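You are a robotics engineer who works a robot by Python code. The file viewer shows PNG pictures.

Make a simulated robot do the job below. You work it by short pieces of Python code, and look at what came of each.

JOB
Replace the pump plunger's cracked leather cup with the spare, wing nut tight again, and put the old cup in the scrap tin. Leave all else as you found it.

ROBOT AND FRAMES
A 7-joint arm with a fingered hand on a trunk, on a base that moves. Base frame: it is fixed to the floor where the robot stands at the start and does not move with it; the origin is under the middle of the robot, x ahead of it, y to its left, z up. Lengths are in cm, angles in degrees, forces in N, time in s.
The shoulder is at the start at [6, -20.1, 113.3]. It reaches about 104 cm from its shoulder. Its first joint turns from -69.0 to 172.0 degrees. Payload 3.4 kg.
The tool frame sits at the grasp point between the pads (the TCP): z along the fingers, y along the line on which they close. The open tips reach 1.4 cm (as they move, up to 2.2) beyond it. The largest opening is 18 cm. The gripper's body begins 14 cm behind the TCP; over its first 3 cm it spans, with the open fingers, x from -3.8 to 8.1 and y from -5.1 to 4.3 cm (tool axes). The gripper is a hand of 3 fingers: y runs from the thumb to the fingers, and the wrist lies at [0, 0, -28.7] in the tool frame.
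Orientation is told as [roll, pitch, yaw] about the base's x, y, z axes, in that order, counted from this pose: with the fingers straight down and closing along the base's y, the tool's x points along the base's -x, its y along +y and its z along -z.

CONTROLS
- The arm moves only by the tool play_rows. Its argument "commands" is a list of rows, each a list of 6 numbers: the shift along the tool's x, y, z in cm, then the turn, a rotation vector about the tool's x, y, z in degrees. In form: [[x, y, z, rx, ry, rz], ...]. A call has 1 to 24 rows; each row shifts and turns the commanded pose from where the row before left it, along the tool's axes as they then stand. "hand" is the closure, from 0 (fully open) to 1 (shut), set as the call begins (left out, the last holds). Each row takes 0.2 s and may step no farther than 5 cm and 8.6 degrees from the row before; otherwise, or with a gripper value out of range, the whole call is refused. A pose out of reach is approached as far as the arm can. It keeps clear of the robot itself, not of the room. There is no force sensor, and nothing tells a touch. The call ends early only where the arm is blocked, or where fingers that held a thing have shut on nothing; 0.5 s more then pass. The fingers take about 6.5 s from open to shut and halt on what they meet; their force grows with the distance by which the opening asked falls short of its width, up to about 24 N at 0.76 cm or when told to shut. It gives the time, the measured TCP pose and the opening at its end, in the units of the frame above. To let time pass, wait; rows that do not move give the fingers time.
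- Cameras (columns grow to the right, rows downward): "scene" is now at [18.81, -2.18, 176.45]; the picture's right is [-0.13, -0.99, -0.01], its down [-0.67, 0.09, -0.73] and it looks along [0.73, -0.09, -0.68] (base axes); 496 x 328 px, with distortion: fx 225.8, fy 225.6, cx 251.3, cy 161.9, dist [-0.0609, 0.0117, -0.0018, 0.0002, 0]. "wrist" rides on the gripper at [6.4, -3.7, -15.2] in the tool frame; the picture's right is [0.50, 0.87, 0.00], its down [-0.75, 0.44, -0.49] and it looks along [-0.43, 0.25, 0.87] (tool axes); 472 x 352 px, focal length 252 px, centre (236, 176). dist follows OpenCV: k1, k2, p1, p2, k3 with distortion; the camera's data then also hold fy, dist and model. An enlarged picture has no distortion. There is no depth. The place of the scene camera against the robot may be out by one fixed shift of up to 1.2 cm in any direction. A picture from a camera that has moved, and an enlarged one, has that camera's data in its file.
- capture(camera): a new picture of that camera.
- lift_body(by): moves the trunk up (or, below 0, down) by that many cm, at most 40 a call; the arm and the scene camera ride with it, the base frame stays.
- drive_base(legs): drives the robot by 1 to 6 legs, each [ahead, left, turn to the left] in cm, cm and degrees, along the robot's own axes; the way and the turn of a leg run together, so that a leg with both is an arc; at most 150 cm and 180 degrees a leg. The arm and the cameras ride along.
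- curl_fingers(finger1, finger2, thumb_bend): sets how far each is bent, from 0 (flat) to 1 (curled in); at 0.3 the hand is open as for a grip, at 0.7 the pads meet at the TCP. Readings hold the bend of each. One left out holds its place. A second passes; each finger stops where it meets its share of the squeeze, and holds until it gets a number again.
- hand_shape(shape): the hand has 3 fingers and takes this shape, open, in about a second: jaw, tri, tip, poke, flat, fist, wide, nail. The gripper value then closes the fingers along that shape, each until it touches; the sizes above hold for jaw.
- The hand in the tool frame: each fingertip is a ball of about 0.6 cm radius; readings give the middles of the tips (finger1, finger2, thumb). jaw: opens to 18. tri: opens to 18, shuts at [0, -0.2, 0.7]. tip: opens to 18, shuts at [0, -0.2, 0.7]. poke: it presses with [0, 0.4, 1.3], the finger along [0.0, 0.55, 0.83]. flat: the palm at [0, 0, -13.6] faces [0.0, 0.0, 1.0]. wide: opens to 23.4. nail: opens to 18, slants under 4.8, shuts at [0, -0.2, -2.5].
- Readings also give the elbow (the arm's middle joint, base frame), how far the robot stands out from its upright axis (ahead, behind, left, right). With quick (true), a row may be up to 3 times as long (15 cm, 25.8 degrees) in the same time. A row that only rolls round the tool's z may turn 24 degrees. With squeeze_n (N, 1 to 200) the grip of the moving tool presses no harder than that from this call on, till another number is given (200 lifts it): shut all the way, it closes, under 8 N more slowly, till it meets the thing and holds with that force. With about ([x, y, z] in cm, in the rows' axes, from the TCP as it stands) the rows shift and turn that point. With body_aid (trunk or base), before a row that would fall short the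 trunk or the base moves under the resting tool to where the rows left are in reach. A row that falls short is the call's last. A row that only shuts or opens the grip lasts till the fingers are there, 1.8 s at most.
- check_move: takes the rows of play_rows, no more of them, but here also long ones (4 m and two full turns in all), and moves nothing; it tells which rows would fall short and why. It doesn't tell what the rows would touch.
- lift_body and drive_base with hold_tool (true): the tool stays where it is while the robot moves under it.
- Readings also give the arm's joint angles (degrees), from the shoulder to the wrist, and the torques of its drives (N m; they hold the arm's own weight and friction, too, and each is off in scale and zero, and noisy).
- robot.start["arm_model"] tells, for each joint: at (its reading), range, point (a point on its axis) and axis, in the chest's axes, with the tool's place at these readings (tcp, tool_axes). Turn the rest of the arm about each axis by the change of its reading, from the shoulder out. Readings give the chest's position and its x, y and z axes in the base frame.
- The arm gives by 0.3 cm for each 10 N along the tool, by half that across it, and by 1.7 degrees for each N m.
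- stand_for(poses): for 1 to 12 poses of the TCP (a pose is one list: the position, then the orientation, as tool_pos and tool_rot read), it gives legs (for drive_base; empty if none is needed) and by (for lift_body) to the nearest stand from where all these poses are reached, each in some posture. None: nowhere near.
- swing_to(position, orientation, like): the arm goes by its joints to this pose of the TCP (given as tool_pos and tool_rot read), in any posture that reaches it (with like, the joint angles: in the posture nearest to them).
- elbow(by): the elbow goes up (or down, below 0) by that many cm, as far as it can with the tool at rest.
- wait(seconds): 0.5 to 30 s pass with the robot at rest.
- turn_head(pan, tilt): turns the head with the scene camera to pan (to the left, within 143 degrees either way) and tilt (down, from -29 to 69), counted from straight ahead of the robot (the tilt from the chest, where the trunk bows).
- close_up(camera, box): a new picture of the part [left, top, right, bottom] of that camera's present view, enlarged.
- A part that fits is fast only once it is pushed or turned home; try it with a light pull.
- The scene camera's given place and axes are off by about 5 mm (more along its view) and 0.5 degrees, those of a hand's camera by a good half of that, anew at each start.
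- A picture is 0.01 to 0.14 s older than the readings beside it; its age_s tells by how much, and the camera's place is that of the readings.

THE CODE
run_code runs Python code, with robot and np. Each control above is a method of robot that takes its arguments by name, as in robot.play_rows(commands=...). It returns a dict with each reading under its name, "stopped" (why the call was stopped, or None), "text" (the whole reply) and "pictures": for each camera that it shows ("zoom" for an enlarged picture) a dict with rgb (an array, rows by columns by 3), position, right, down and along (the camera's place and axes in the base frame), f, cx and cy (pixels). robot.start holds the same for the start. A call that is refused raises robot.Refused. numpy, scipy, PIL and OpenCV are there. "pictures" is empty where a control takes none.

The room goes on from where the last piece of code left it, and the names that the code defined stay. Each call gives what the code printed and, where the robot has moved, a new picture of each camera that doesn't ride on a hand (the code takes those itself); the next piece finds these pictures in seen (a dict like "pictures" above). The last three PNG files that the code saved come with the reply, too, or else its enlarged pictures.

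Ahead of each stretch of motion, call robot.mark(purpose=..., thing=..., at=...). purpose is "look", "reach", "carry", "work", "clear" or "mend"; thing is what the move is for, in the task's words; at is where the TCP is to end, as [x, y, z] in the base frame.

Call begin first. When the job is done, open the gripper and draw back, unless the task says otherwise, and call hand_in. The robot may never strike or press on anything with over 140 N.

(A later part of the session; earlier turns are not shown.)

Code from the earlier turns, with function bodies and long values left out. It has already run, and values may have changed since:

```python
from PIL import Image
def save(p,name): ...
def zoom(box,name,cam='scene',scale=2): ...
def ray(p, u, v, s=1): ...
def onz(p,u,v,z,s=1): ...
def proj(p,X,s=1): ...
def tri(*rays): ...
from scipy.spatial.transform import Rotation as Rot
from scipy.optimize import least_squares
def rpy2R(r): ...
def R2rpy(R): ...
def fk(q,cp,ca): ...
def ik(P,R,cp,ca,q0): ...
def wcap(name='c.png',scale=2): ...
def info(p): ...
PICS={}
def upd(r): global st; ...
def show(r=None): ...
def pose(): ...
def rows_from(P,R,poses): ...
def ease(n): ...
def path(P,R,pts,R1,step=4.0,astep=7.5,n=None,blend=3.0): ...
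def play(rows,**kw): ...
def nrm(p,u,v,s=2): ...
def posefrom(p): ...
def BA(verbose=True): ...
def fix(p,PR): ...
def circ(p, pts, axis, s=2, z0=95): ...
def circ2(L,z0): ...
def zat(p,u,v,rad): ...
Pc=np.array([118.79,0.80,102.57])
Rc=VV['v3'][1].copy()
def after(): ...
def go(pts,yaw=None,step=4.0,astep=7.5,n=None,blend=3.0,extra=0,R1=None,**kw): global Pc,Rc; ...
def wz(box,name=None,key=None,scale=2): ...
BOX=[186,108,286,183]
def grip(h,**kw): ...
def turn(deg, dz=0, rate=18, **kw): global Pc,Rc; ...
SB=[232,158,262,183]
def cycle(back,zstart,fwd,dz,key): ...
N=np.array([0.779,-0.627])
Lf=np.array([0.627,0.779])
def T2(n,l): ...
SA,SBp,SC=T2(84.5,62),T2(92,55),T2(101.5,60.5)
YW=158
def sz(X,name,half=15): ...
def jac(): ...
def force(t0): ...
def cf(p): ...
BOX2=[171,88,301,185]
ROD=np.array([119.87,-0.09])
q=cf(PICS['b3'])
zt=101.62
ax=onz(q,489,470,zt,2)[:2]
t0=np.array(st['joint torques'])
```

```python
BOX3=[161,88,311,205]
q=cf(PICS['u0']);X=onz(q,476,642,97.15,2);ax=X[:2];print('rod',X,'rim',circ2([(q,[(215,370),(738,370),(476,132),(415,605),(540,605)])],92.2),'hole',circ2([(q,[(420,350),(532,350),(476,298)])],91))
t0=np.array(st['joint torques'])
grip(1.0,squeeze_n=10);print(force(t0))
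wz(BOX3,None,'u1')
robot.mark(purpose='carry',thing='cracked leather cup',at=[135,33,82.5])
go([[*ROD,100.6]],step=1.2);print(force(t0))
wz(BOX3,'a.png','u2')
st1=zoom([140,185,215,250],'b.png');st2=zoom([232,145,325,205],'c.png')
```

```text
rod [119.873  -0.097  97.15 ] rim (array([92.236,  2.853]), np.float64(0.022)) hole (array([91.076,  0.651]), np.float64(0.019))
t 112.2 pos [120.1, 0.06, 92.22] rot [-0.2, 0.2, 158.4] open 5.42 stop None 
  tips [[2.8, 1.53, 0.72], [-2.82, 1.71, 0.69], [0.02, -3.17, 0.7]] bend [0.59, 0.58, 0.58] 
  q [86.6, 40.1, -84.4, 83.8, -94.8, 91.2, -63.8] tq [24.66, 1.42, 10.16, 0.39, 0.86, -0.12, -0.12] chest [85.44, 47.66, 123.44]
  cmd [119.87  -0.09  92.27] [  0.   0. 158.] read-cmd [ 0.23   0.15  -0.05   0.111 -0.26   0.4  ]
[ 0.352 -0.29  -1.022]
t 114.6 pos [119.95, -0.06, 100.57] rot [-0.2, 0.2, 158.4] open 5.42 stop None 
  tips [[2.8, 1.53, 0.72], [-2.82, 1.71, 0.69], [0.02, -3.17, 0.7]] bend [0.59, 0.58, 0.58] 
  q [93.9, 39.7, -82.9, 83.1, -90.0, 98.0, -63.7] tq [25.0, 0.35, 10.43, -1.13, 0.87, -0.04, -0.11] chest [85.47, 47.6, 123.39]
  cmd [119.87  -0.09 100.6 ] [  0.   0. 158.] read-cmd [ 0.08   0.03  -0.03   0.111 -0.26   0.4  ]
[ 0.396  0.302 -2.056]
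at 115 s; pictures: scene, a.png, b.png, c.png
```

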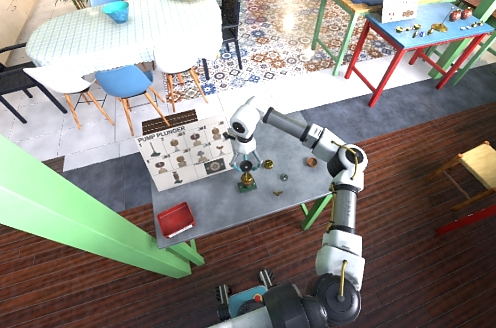

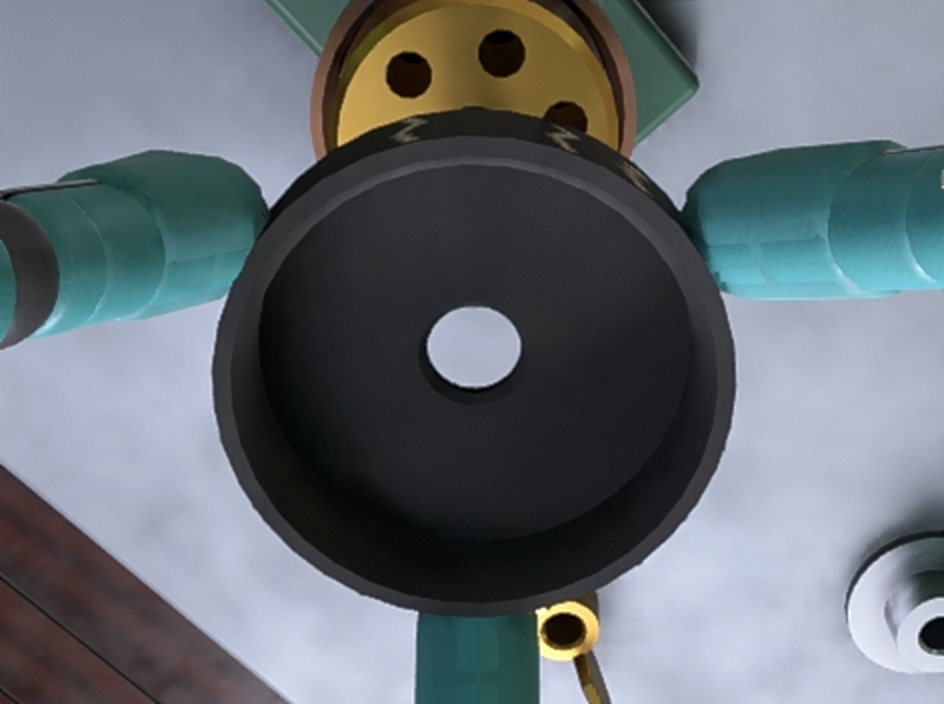

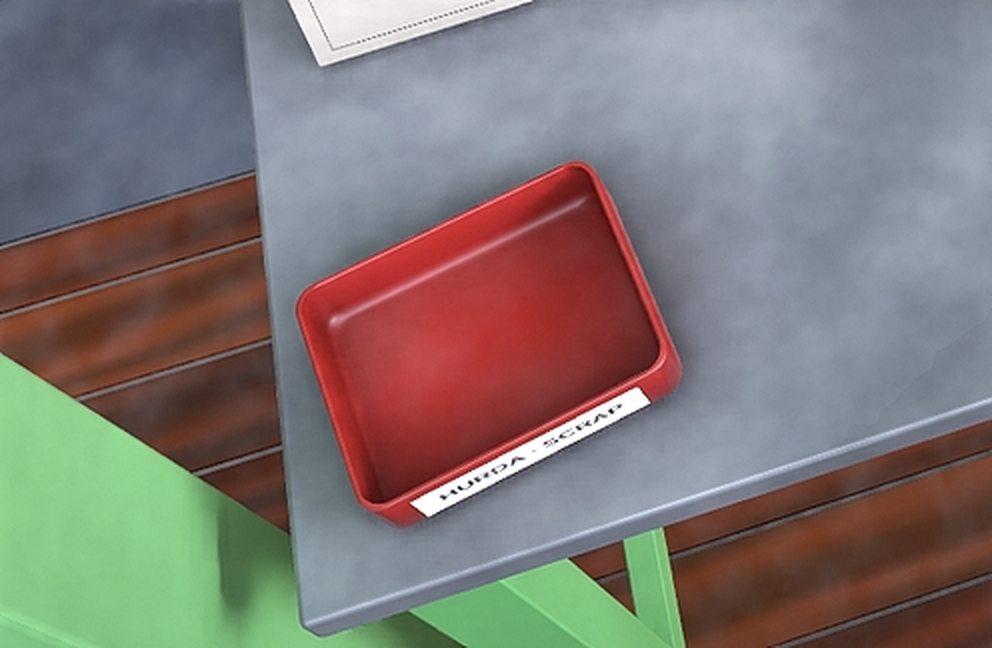

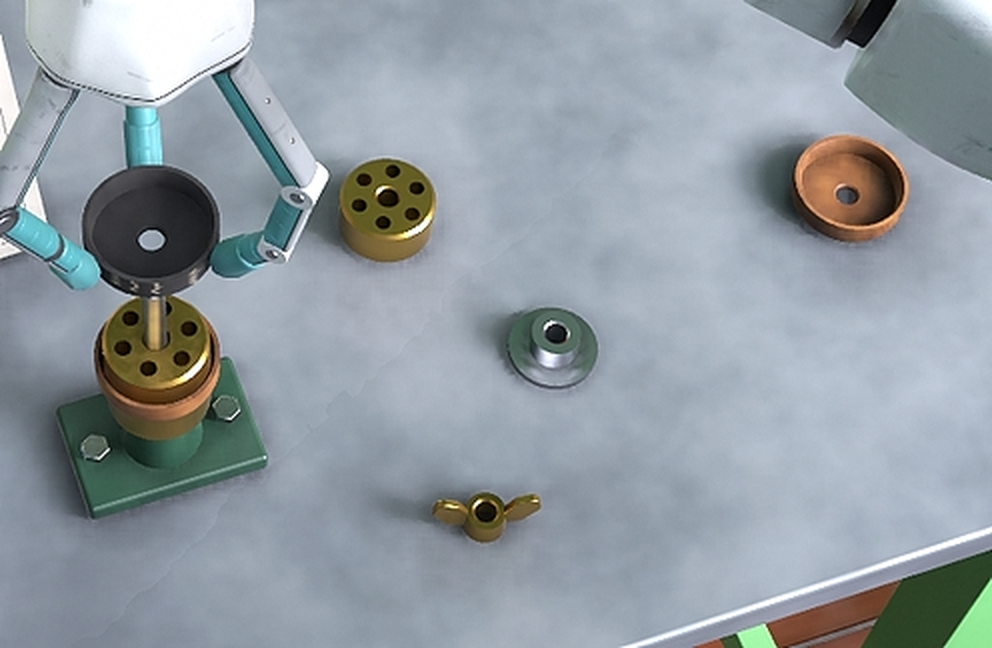

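```python
BR=onz(cf(PICS['b5']),483,482,82.6,2);CO=onz(cf(PICS['k5']),456,413,81.72,2);NU=onz(cf(PICS['n11']),487,432,81.35,2)
D=[]
for X,u,v in [(BR,387,196),(CO,556,332),(NU,486,510),(np.array([119.87,-0.09,81.6]),160.5,427)]:
    D.append(X-onz(st2,u,v,X[2],2));print(X,D[-1])
off=np.mean(D,0)
SP=onz(st2,847,194,80.3,2)+off;print('spare',SP,onz(st2,851,183,81.45,2)+off)
def nl(X): return np.array([X[:2]@N,X[:2]@Lf])
for z in (83,83.5,84): print(z,onz(st1,375,508,z,2)+off,onz(st1,662,366,z,2)+off)
print('bottom',onz(st1,398,527,80,2)+off,onz(st1,678,388,80,2)+off)
cs=[onz(st1,u,v,83.5,2)+off for u,v in [(292,294),(590,154),(672,368),(366,516)]]
TIN=np.mean(cs,0);print(cs,[nl(c) for c in cs],TIN,nl(TIN),[np.linalg.norm(cs[i]-cs[i-1]) for i in range(4)],np.degrees(np.arctan2(*(cs[0]-cs[1])[1::-1])))
print('table corner',nl(onz(st1,302,622,80,2)+off),'card L',nl(onz(st1,322,66,80,2)+off))
ps=seen['scene']
print('post foot',[nl(onz(ps,u,v,0)) for u,v in [(189,285),(152,289)]],nl(np.array(ps['position'])))
q0=np.array(st['joint angles']);cp=np.array(st['chest position'])
for yw in (158,145,115):
    qq,e=ik(np.array([*TIN[:2],82]),rpy2R([0,0,yw]),cp,st['chest axes'],q0);print(qq,e,nl(fk(qq,cp,st['chest axes'])[2]),fk(qq,cp,st['chest axes'])[2])
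```

```text
[117.018 -16.586  82.6  ] [ 1.119 -0.736  0.   ]
[106.234 -14.693  81.72 ] [ 0.974 -0.547  0.   ]
[104.622  -4.78   81.35 ] [ 1.095 -0.514  0.   ]
[119.87  -0.09  81.6 ] [ 1.273 -0.636  0.   ]
spare [ 97.979 -30.636  80.3  ] [ 98.004 -30.556  81.45 ]
83 [135.804  41.776  83.   ] [129.15   29.697  83.   ]
83.5 [135.579  41.771  83.5  ] [128.958  29.751  83.5  ]
84 [135.355  41.765  84.   ] [128.767  29.805  84.   ]
bottom [135.632  41.851  80.   ] [128.949  29.768  80.   ]
[array([146.022,  36.725,  83.5  ]), array([138.887,  23.64 ,  83.5  ]), array([128.504,  29.568,  83.5  ]), array([135.668,  42.247,  83.5  ])] [array([ 90.725, 120.165]), array([ 93.37 , 105.498]), array([ 81.566, 103.605]), array([ 79.196, 117.975])] [137.27   33.045  83.5  ] [ 86.214 111.811] [np.float64(11.734921487709093), np.float64(14.903977601018891), np.float64(11.955793597746373), np.float64(14.563458962497588)] 61.39595051728448
table corner [ 76.53 122.31] card L [104.295 118.606]
post foot [array([ 67.624, 127.874]), array([ 73.327, 153.394])] [43.659 88.065]
[  79.409   -5.503  -90.225   60.573 -101.804   84.482  -40.219] 0.0005407534327021258 [75.406 78.045] [107.679  13.518 114.787]
[  79.089   -5.492  -89.681   60.589 -102.358   84.819  -27.287] 0.0005265574272242819 [75.366 78.037] [107.642  13.537 114.61 ]
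[  78.224   -5.471  -88.216   60.642 -103.851   85.725    2.518] 0.0006017811854390939 [75.252 78.021] [107.544  13.596 114.132]
at 115 s; pictures: none, as the robot has not moved
```

```python
TP=np.array([135.86,32.91])
robot.mark(purpose='carry',thing='cracked leather cup',at=[135.9,32.9,81.8])
ps_=path(Pc,Rc,[[*TP,100.6],[*TP,86.5]],rpy2R([0,0,181]),3.5,7.5,None,9)
print(robot.check_move(commands=rows_from(Pc,Rc,ps_))['text'])
go([[*TP,100.6],[*TP,86.5]],yaw=181,step=3.5,blend=9)
wt=wz([76,10,396,250],'a.png','t0');zoom([140,175,215,250],'b.png')
```

```text
every row is in reach
fingertips at the last pose, as now bent (base frame): [[138.8, 31.4, 85.9], [133.2, 31.2, 85.9], [135.9, 36.2, 85.9]]
t 118.4 pos [135.88, 32.97, 86.5] rot [0.0, 0.2, -178.8] open 5.41 stop None 
  tips [[2.8, 1.53, 0.72], [-2.82, 1.71, 0.69], [0.02, -3.17, 0.7]] bend [0.59, 0.58, 0.58] 
  q [84.4, -3.2, -90.9, 67.0, -97.5, 86.3, -59.5] tq [24.28, -0.25, 8.94, 1.03, 0.76, -0.25, -0.15] chest [85.72, 47.93, 123.37]
  cmd [135.86  32.91  86.5 ] [   0.    0. -179.] read-cmd [ 0.02   0.06   0.     0.004 -0.2    0.2  ]
at 118 s; pictures: scene, a.png, b.png
```

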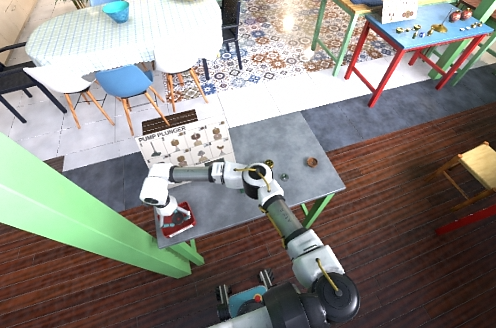

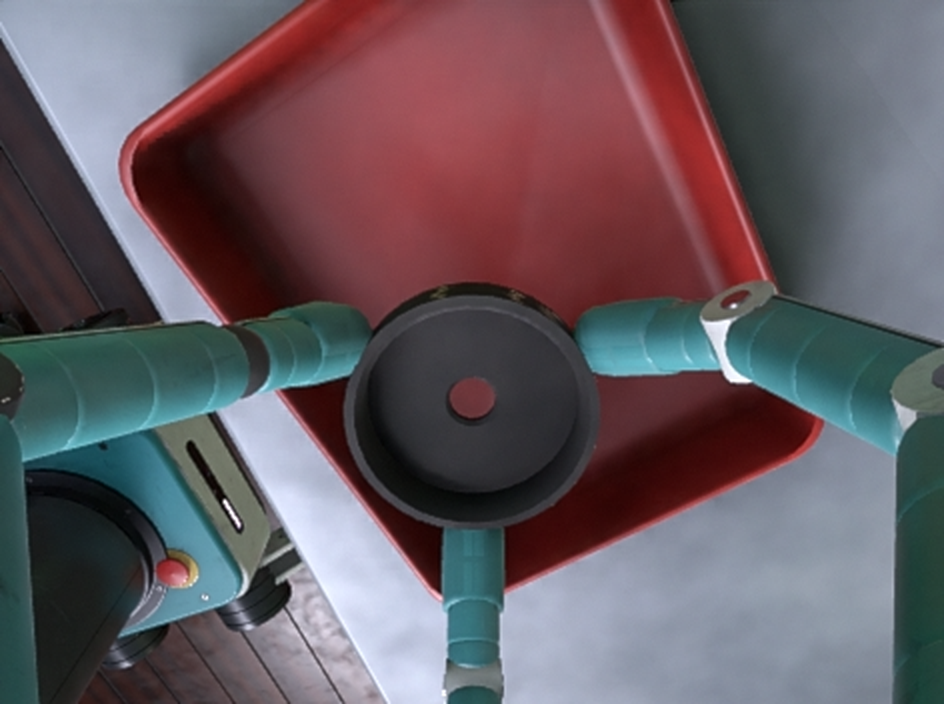

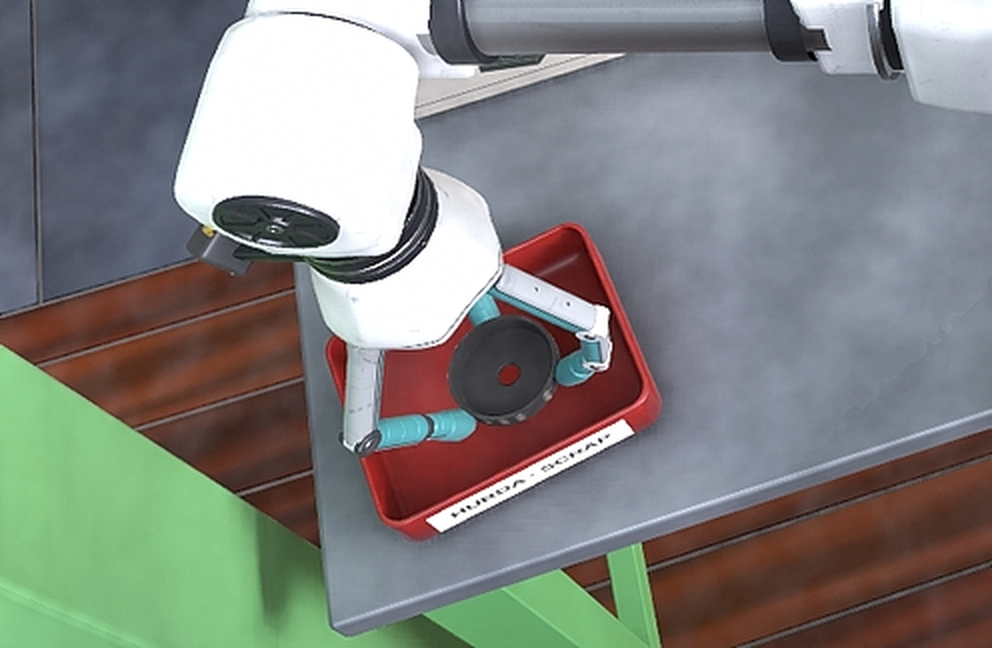

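```python
q=cf(wt);a=np.radians(61.4);eL=np.array([np.cos(a),np.sin(a)]);eS=np.array([np.sin(a),-np.cos(a)])
W=[]
for u,v in [(200,300),(400,530),(700,90),(760,270),(600,545),(250,50)]:
    d=onz(q,u,v,83.3,2)[:2]-TP;W.append([d@eL,d@eS])
W=np.array(W);print(W)
if W[:2,1].max()<-3.8 and W[2:4,1].min()>6 and W[4,0]<-5.5:
    t0=np.array(st['joint torques'])
    go([[*TP,81.72]],step=1.4);print(force(t0))
    wz(BOX3,'a.png','t1');zoom([140,175,215,250],'b.png')
```

```text
[[ 5.03  -4.946]
 [-3.212 -4.359]
 [ 3.076  7.556]
 [-1.316  7.374]
 [-6.673  0.506]
 [ 8.64  -0.473]]
t 119.9 pos [135.99, 32.93, 82.05] rot [0.0, 0.2, -178.9] open 5.41 stop None 
  tips [[2.8, 1.53, 0.72], [-2.82, 1.65, 0.7], [0.02, -3.17, 0.7]] bend [0.59, 0.58, 0.58] 
  q [81.1, -3.7, -93.1, 64.9, -99.6, 82.9, -60.5] tq [23.76, -0.71, 8.05, 1.12, 0.57, -0.29, -0.17] chest [85.7, 47.93, 123.37]
  cmd [135.86  32.91  81.72] [   0.    0. -179.] read-cmd [ 0.13   0.02   0.33   0.004 -0.2    0.1  ]
[-0.185 -0.057  1.971]
at 120 s; pictures: scene, a.png, b.png
```

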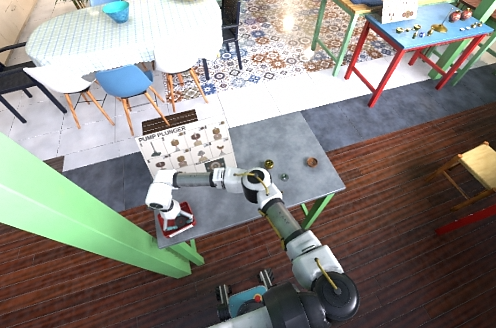

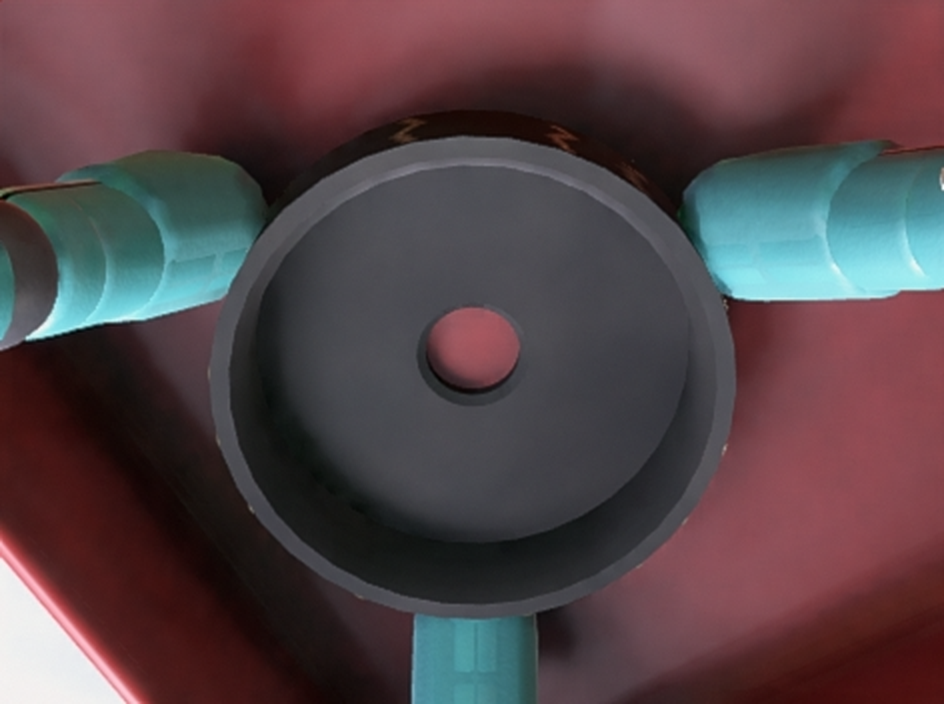

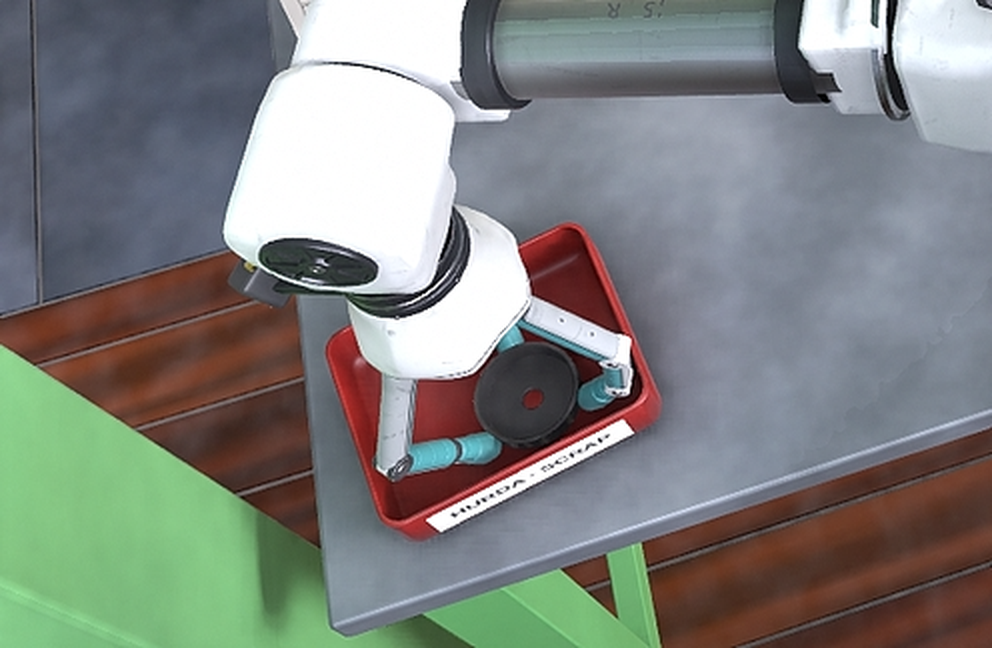

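```python
robot.mark(purpose='clear',thing='cracked leather cup',at=[135.9,32.9,81.8])
grip(0.62)
robot.mark(purpose='reach',thing='spare leather cup',at=[98.0,-30.6,81.5])
SPx=np.array([97.99,-30.6])
ps_=path(Pc,Rc,[[*TP,102],[*SPx,102],[*SPx,85.5]],rpy2R([0,0,YW]),4.6,7.5,None,12)
print(len(ps_),robot.check_move(commands=rows_from(Pc,Rc,ps_)[:24])['text'])
go([[*TP,102],[*SPx,102],[*SPx,85.5]],yaw=YW,step=4.8,blend=12)
wz([161,60,311,190],'a.png','s0');zoom([140,175,215,250],'b.png')
```

```text
t 121.3 pos [135.88, 32.97, 81.89] rot [0.0, 0.2, -178.9] open 6.85 stop None 
  tips [[3.45, 1.99, 0.7], [-3.5, 2.04, 0.64], [-0.02, -4.09, 0.65]] bend [0.55, 0.55, 0.55] 
  q [81.0, -3.6, -93.2, 64.9, -99.7, 82.8, -60.5] tq [25.39, -1.22, 9.01, 1.18, 0.73, -0.09, -0.12] chest [85.71, 47.94, 123.37]
  cmd [135.86  32.91  81.72] [   0.    0. -179.] read-cmd [ 0.02   0.06   0.17   0.004 -0.2    0.1  ]
26 every row is in reach
fingertips at the last pose, as now bent (base frame): [[100.5, -33.6, 88.5], [94.1, -31.1, 88.4], [99.5, -26.8, 88.5]]
t 127.5 pos [98.18, -30.52, 85.45] rot [-0.2, 0.2, 157.8] open 6.84 stop None 
  tips [[3.45, 1.99, 0.7], [-3.5, 2.04, 0.64], [0.02, -4.1, 0.8]] bend [0.55, 0.55, 0.55] 
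  q [81.2, 60.0, -85.1, 53.0, -91.6, 82.4, -113.9] tq [20.48, 4.43, 8.17, 0.0, 0.91, -0.2, -0.05] chest [85.23, 47.64, 123.33]
  cmd [ 97.99 -30.6   85.5 ] [  0.   0. 158.] read-cmd [ 0.19   0.08  -0.05   0.11  -0.261 -0.2  ]
at 127 s; pictures: scene, a.png, b.png
```

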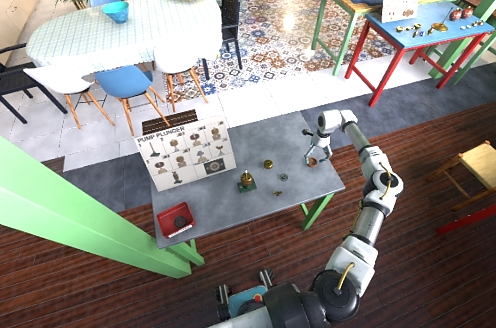

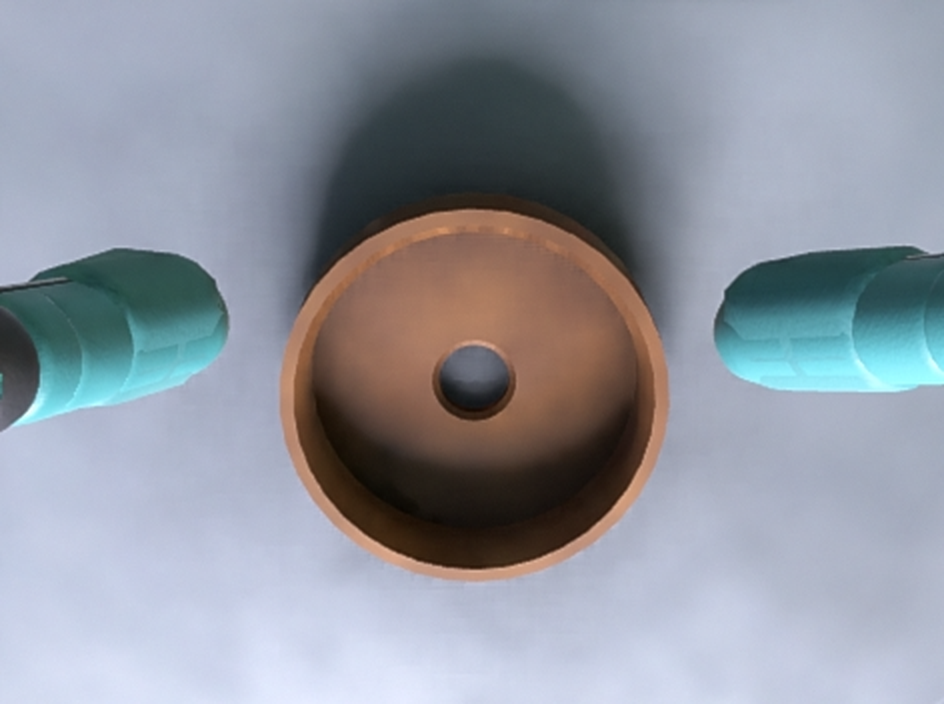

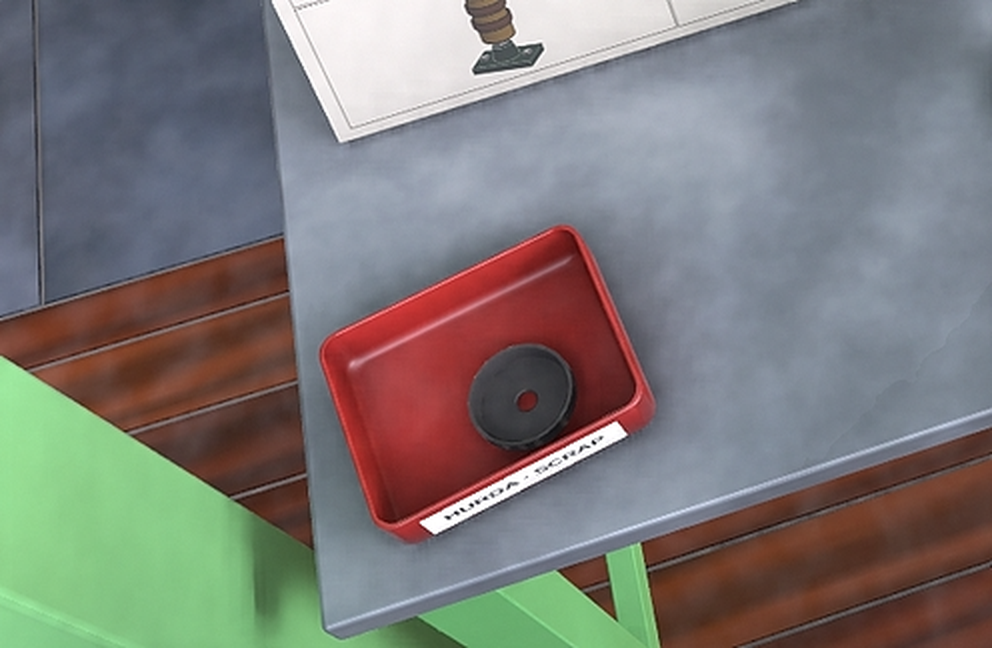

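```python
from scipy.ndimage import map_coordinates,gaussian_filter
from PIL import ImageDraw
def cpts(c,r,th,tilt=(0,0),h=0):
    Rt=Rot.from_rotvec([tilt[0],tilt[1],0]).as_matrix()
    return np.array(c)+np.stack([r*np.cos(th),r*np.sin(th),h+0*th],-1)@Rt.T
def edges(q,c,r,h=0,tilt=(0,0),win=0.09,n=120,thr=4):
    im=gaussian_filter(q['rgb'].astype(float),(0.7,0.7,0));th=np.linspace(0,2*np.pi,n,endpoint=False);out=[]
    rs=np.linspace(r-win,r+win,25)
    UV=np.array([proj(q,cpts(c,x,th,tilt,h)) for x in rs])
    V=np.stack([map_coordinates(im[...,k],[UV[...,1]-.5,UV[...,0]-.5],order=1,mode='nearest') for k in range(3)],-1)
    G=np.linalg.norm(np.gradient(V,axis=0),axis=-1)/np.linalg.norm(UV[1]-UV[0],axis=-1)
    for j in range(n):
        i=G[:,j].argmax();u,v=UV[i,j]
        if 1<i<23 and G[i,j]>thr and 2<u<im.shape[1]-2 and 2<v<im.shape[0]-2:
            w=np.clip(G[:,j]-G[i,j]*.7,0,None)*(np.abs(np.arange(25)-i)<6);out.append((UV[:,j]*w[:,None]).sum(0)/w.sum())
    return np.array(out)
def fitpart(q,c0,circles,freez=True,freetilt=False,name=None,win=(0.14,0.07,0.05)):
    x=np.r_[c0,0,0].astype(float);z0=c0[2]
    for w_ in win:
        E=[edges(q,x[:3],r,h,x[3:5],w_) for r,h in circles]
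        def f(x):
            nrm_=Rot.from_rotvec([x[3],x[4],0]).apply([0,0,1]);res=[]
            for (r,h),e in zip(circles,E):
                if len(e)==0: continue
                d=q['along']+np.outer((e[:,0]-q['cx'])/q['f'],q['right'])+np.outer((e[:,1]-q['cy'])/q['f'],q['down']);c=x[:3]+h*nrm_
                X=q['position']+d*(((c-q['position'])@nrm_)/(d@nrm_))[:,None];res.append(np.linalg.norm(X-c,axis=1)-r)
            f.parts=[(len(a),round(float(np.median(a)),3)) for a in res]
            res.append([0 if freez else (x[2]-z0)*100]);res.append(x[3:5]*(0.05 if freetilt else 1000))
            return np.concatenate(res)
        r=least_squares(f,x,loss='soft_l1',f_scale=0.01);x=r.x
    f(x)
    if name:
        im=Image.fromarray(q['rgb']).resize((q['rgb'].shape[1]*2,q['rgb'].shape[0]*2),Image.LANCZOS);d=ImageDraw.Draw(im)
        for r_,h in circles:
            for u,v in proj(q,cpts(x[:3],r_,np.linspace(0,6.283,60),x[3:5],h),2): d.ellipse([u-1,v-1,u+1,v+1],fill=(0,255,0))
        im.save(name)
    print('  fit',x[:3],'tilt',np.degrees(x[3:5]),f.parts)
    return x
CUP=[(2.85,1.45),(2.65,1.45),(0.65,0.3)]
q=cf(PICS['u0']);fitpart(q,[119.87,-0.1,90.8],CUP);fitpart(q,[119.87,-0.1,90.8],CUP,freetilt=True)
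q=cf(PICS['s0']);c=onz(q,474,380,80.3,2);x=fitpart(q,[c[0],c[1],80.0],CUP,name='a.png');x=fitpart(q,[c[0],c[1],80.0],CUP,freez=False)
SPx=x[:2].copy()
t0=np.array(st['joint torques'])
go([[*SPx,81.58]],step=1.4);print(force(t0))
wz(BOX3,'b.png','s1')
```

```text
fit [119.873  -0.117  90.824] tilt [-0. -0.] [(108, 0.002), (109, -0.003), (79, 0.0)]
  fit [119.876  -0.119  90.828] tilt [-0.137 -0.094] [(108, 0.002), (109, -0.003), (79, 0.001)]
  fit [ 97.817 -30.64   80.195] tilt [-0. -0.] [(120, 0.004), (110, -0.005), (91, -0.012)]
  fit [ 97.726 -30.652  80.   ] tilt [-0.  0.] [(90, 0.027), (97, 0.017), (88, -0.022)]
t 128.7 pos [97.95, -30.52, 81.65] rot [-0.2, 0.2, 157.8] open 6.84 stop None 
  tips [[3.45, 1.99, 0.7], [-3.5, 2.04, 0.64], [0.02, -4.1, 0.8]] bend [0.55, 0.55, 0.55] 
  q [77.4, 59.0, -85.2, 51.0, -91.0, 78.6, -114.9] tq [20.59, 5.36, 8.2, 0.07, 0.76, -0.21, -0.11] chest [85.23, 47.64, 123.33]
  cmd [ 97.726 -30.652  81.58 ] [  0.   0. 158.] read-cmd [ 0.224  0.132  0.07   0.11  -0.261 -0.2  ]
[ 0.432  0.362 -0.374]
at 129 s; pictures: scene, a.png, b.png
```

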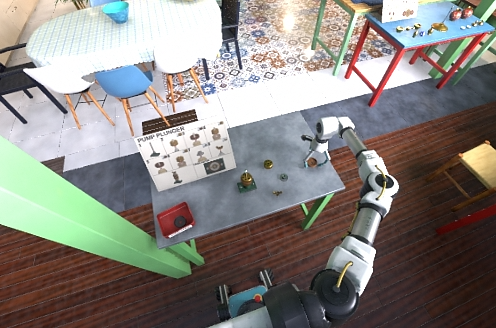

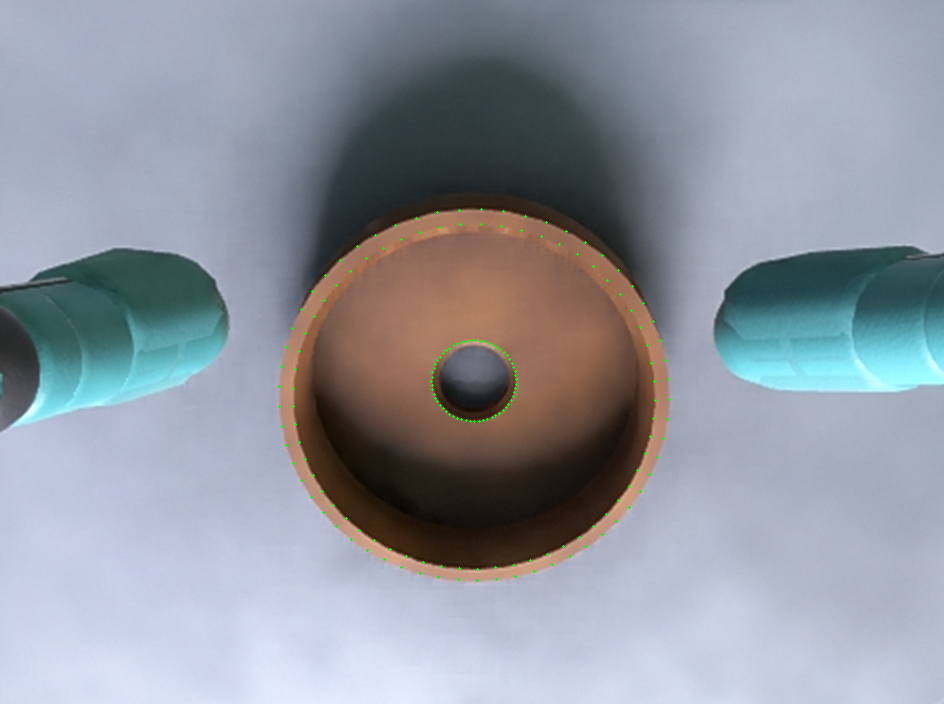

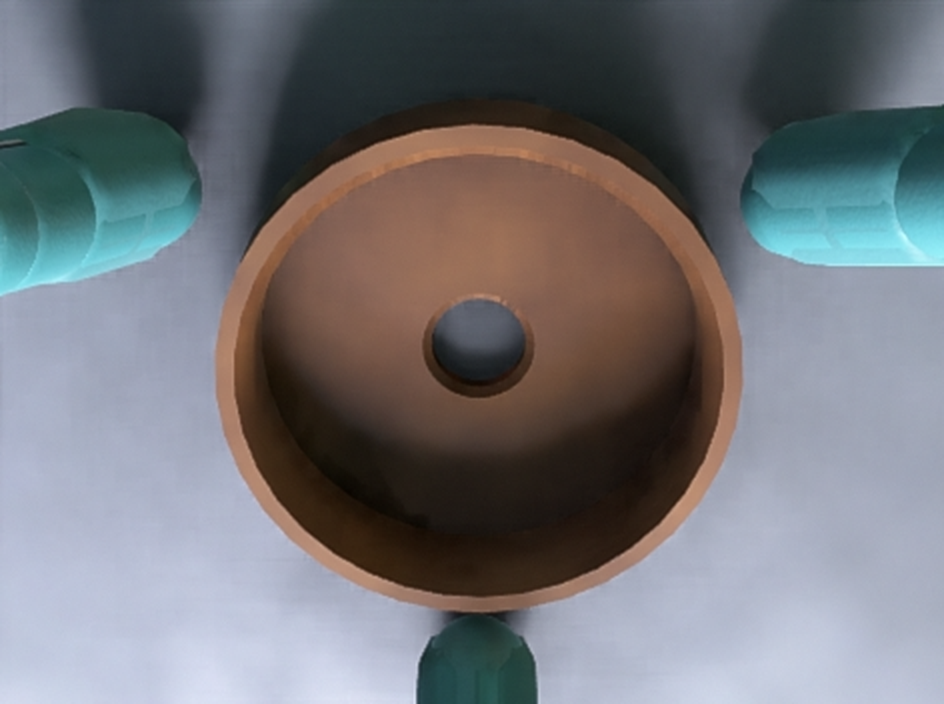

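```python
x=fitpart(cf(PICS['s1']),[*SPx+[.1,0],80.17],CUP)
grip(1.0,squeeze_n=10)
robot.mark(purpose='carry',thing='spare leather cup',at=[119.9,-0.1,92.3])
ROD=np.array([119.87,-0.10])
go([[*SPx,102.5],[*ROD,102.5],[*ROD,99.6]],step=3.8,blend=10)
wz(BOX3,'a.png','s2');wz([186,50,286,125],'b.png','s2r');sc2=zoom([232,152,262,183],'c.png')
x=fitpart(cf(PICS['s2']),Pc-[0,0,1.42],CUP,freetilt=True);print(x[:3]-Pc)
```

```text
fit [ 97.84  -30.69   80.239] tilt [-0. -0.] [(120, 0.004), (111, -0.004), (85, -0.012)]
t 130.0 pos [97.94, -30.52, 81.65] rot [-0.2, 0.2, 157.8] open 5.46 stop None 
  tips [[2.87, 1.62, 0.72], [-2.71, 1.61, 0.69], [0.02, -3.33, 0.7]] bend [0.58, 0.59, 0.58] 
  q [77.3, 59.0, -85.2, 51.1, -91.0, 78.5, -114.9] tq [21.11, 5.0, 7.96, -0.21, 0.86, -0.08, -0.13] chest [85.23, 47.65, 123.33]
  cmd [ 97.726 -30.652  81.58 ] [  0.   0. 158.] read-cmd [ 0.214  0.132  0.07   0.11  -0.261 -0.2  ]
t 134.1 pos [120.0, 0.06, 99.59] rot [-0.2, 0.1, 157.8] open 5.41 stop None 
  tips [[2.99, 1.72, 0.74], [-2.71, 1.61, 0.69], [0.02, -3.33, 0.7]] bend [0.58, 0.59, 0.58] 
  q [92.6, 39.7, -82.4, 83.4, -90.9, 97.6, -63.2] tq [24.18, 1.17, 10.3, 0.02, 0.73, -0.2, -0.18] chest [85.43, 47.7, 123.35]
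  cmd [119.87  -0.1   99.6 ] [  0.   0. 158.] read-cmd [ 0.13   0.16  -0.01   0.148 -0.168 -0.2  ]
  fit [119.991  -0.131  98.292] tilt [ 0.197 -1.813] [(83, 0.005), (108, -0.004), (97, -0.022)]
[ 0.121 -0.031 -1.308]
at 134 s; pictures: scene, a.png, b.png, c.png
```

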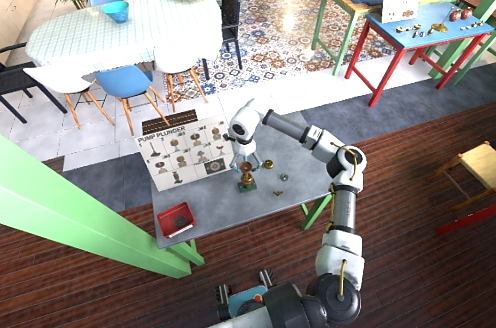

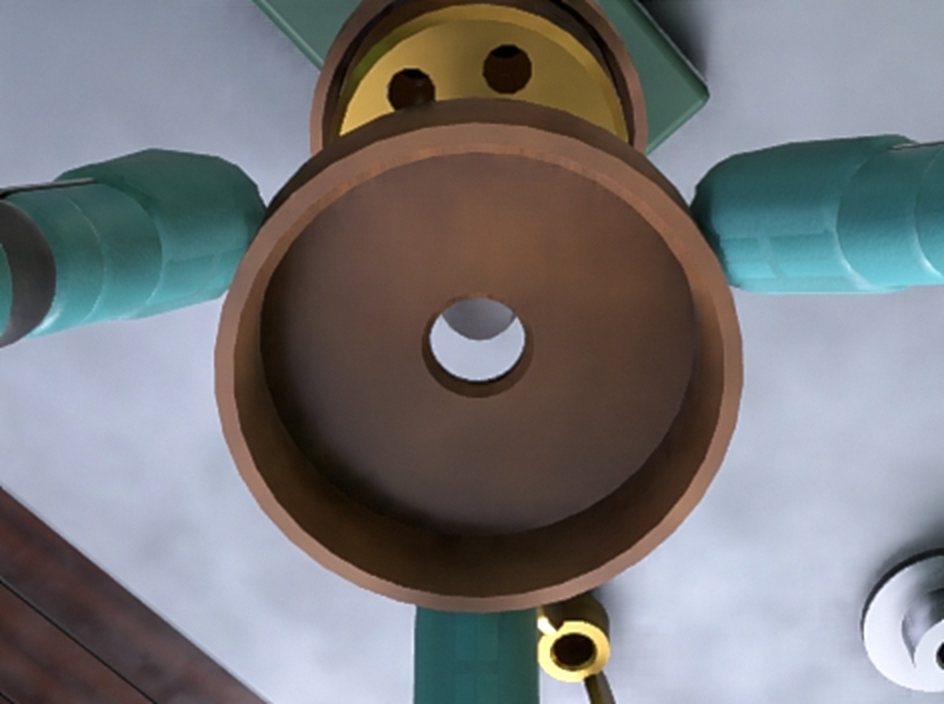

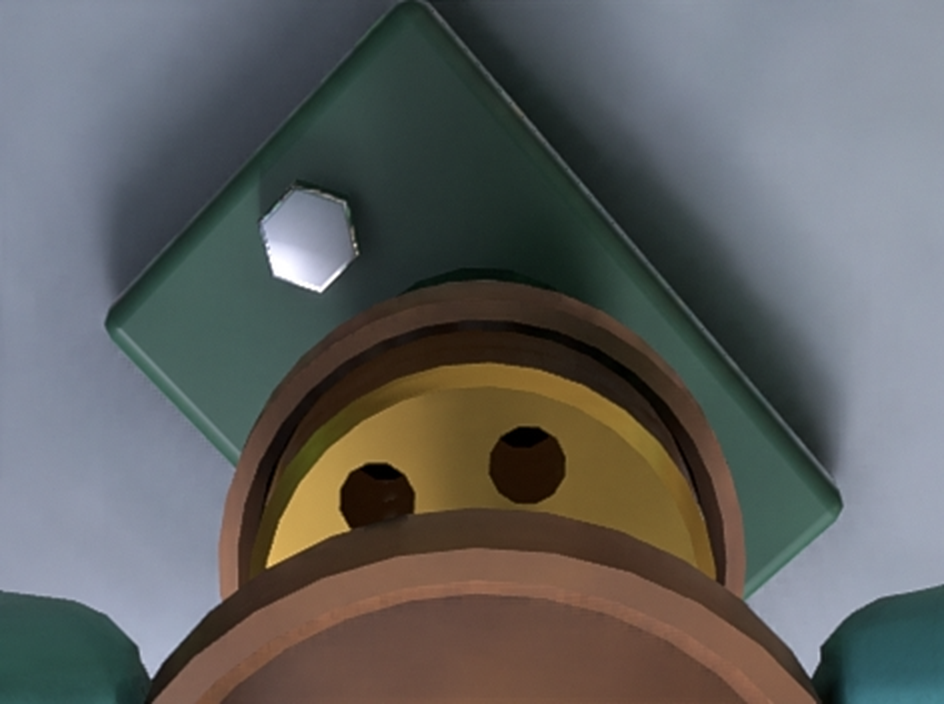

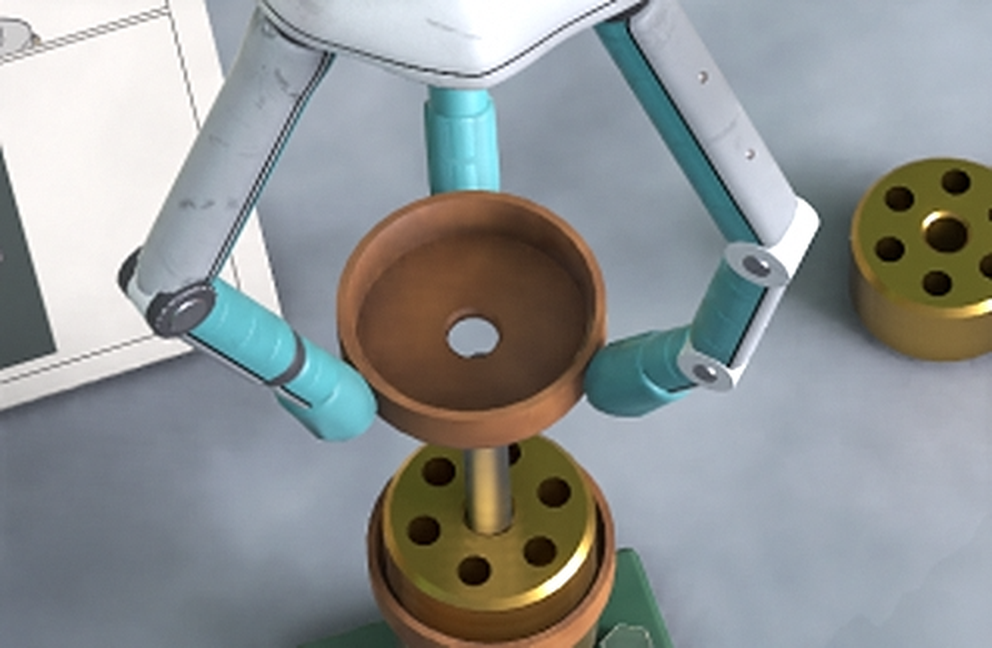

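```python
q=cf(PICS['s2']);x=fitpart(q,Pc+[.11,-.04,-1.34],CUP)
rd=fitpart(q,[119.87,-0.1,97.15],[(0.4,0)],freez=False)
e=onz(q,479,340,97.15,2);dirn=(e-q['position'])[:2];dirn/=np.linalg.norm(dirn);rod=e[:2]-0.4*dirn;print('rod',rod)
for k in ('s2r','u2'):
    fitpart(cf(PICS[k]),[119.87,-0.1,90.8],[(2.24,0),(2.43,-0.2),(2.85,-1.45),(2.65,-1.45)],freez=False)
print('corr',rod-x[:2])
```

```text
fit [120.012  -0.13   98.311] tilt [0. 0.] [(119, 0.003), (101, -0.004), (78, -0.01)]
  fit [119.892  -0.169  97.15 ] tilt [ 0. -0.] [(64, -0.001)]
rod [119.901  -0.158]
  fit [119.882  -0.188  90.8  ] tilt [-0.  0.] [(50, 0.012), (56, 0.006), (56, -0.009), (64, -0.017)]
  fit [119.915  -0.086  90.8  ] tilt [-0.  0.] [(57, 0.002), (48, 0.001), (41, -0.01), (46, -0.024)]
corr [-0.111 -0.028]
at 134 s; pictures: none, as the robot has not moved
```

```python
t0=np.array(st['joint torques'])
XY=Pc[:2]+[-0.115,-0.035]
go([[*XY,99.0],[*XY,97.7]],step=0.45,blend=0.2);print(force(t0))
wz(BOX,'a.png','s3');zoom([232,152,262,183],'b.png')
```

```text
t 135.8 pos [119.98, 0.11, 97.64] rot [-0.2, 0.2, 157.8] open 5.44 stop None 
  tips [[2.76, 1.67, 0.77], [-2.67, 1.51, 0.67], [0.04, -3.31, 0.58]] bend [0.58, 0.59, 0.57] 
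  q [91.1, 40.2, -82.8, 84.1, -91.9, 96.0, -63.1] tq [23.9, 1.2, 9.68, 0.44, 0.77, -0.12, -0.07] chest [85.42, 47.69, 123.34]
  cmd [119.755  -0.135  97.7  ] [  0.   0. 158.] read-cmd [ 0.225  0.245 -0.06   0.11  -0.261 -0.2  ]
[ 0.344 -0.401  0.901]
at 136 s; pictures: scene, a.png, b.png
```

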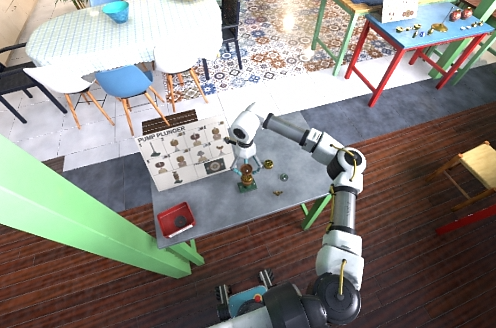

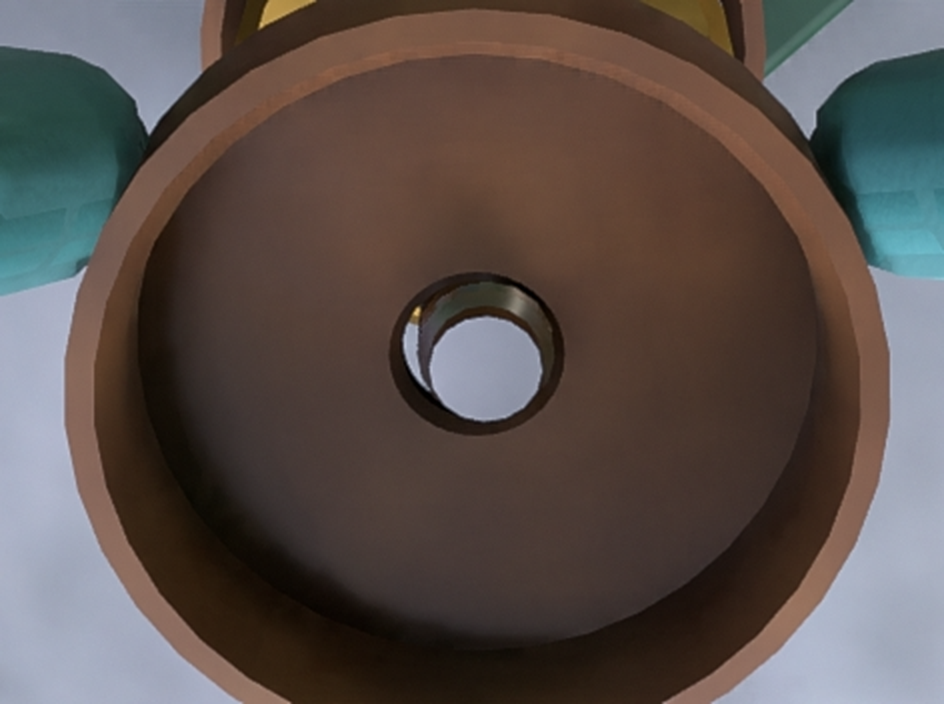

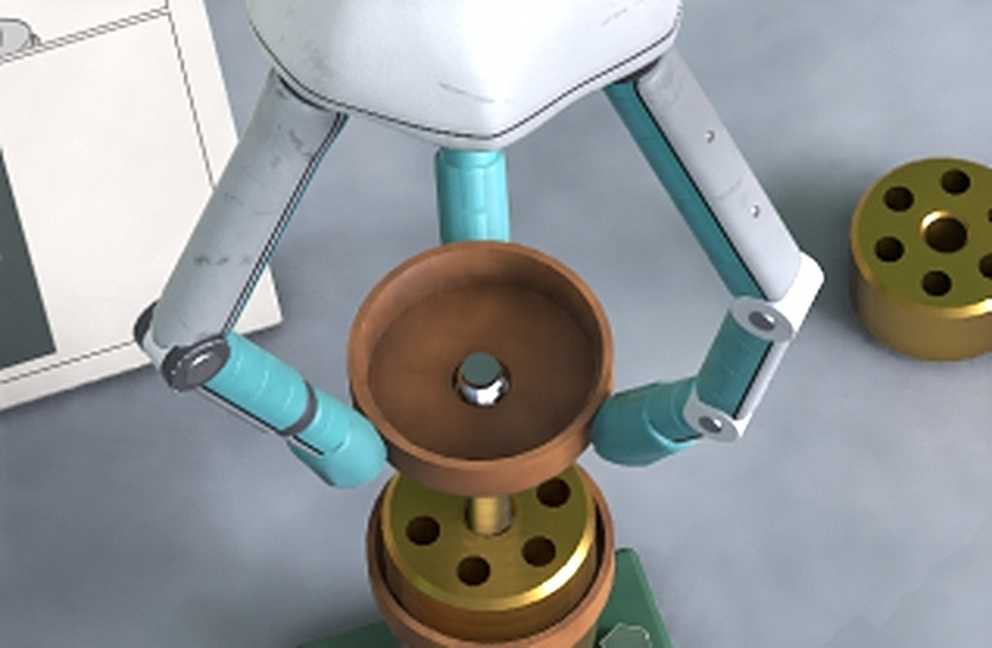

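```python
XY=XY+[0.015,-0.05]
go([[*XY,96.9],[*XY,92.02]],step=1.0,blend=0.2);print(force(np.array([24.2,1.6,10.1,0.3,0.72,-0.2,-0.13])))
wz(BOX3,'a.png','s4');zoom([232,152,262,183],'b.png')
x=fitpart(cf(PICS['s4']),Pc+[.13,-.04,-1.28],CUP);print(x[:3]-Pc)
```

```text
t 138.1 pos [119.87, -0.03, 92.12] rot [-0.2, 0.2, 157.8] open 5.46 stop None 
  tips [[2.77, 1.59, 0.7], [-2.67, 1.51, 0.67], [0.02, -3.3, 0.64]] bend [0.58, 0.59, 0.58] 
  q [86.6, 40.4, -84.3, 84.0, -94.8, 91.2, -63.4] tq [23.73, 1.3, 9.84, 0.38, 0.69, -0.11, -0.13] chest [85.43, 47.72, 123.35]
  cmd [119.77   -0.185  92.02 ] [  0.   0. 158.] read-cmd [ 0.1    0.155  0.1    0.11  -0.261 -0.2  ]
[ 0.263 -0.111  0.678]
  fit [119.9    -0.159  90.726] tilt [-0. -0.] [(112, 0.003), (109, -0.005), (88, 0.0)]
[ 0.13   0.026 -1.294]
at 138 s; pictures: scene, a.png, b.png
```

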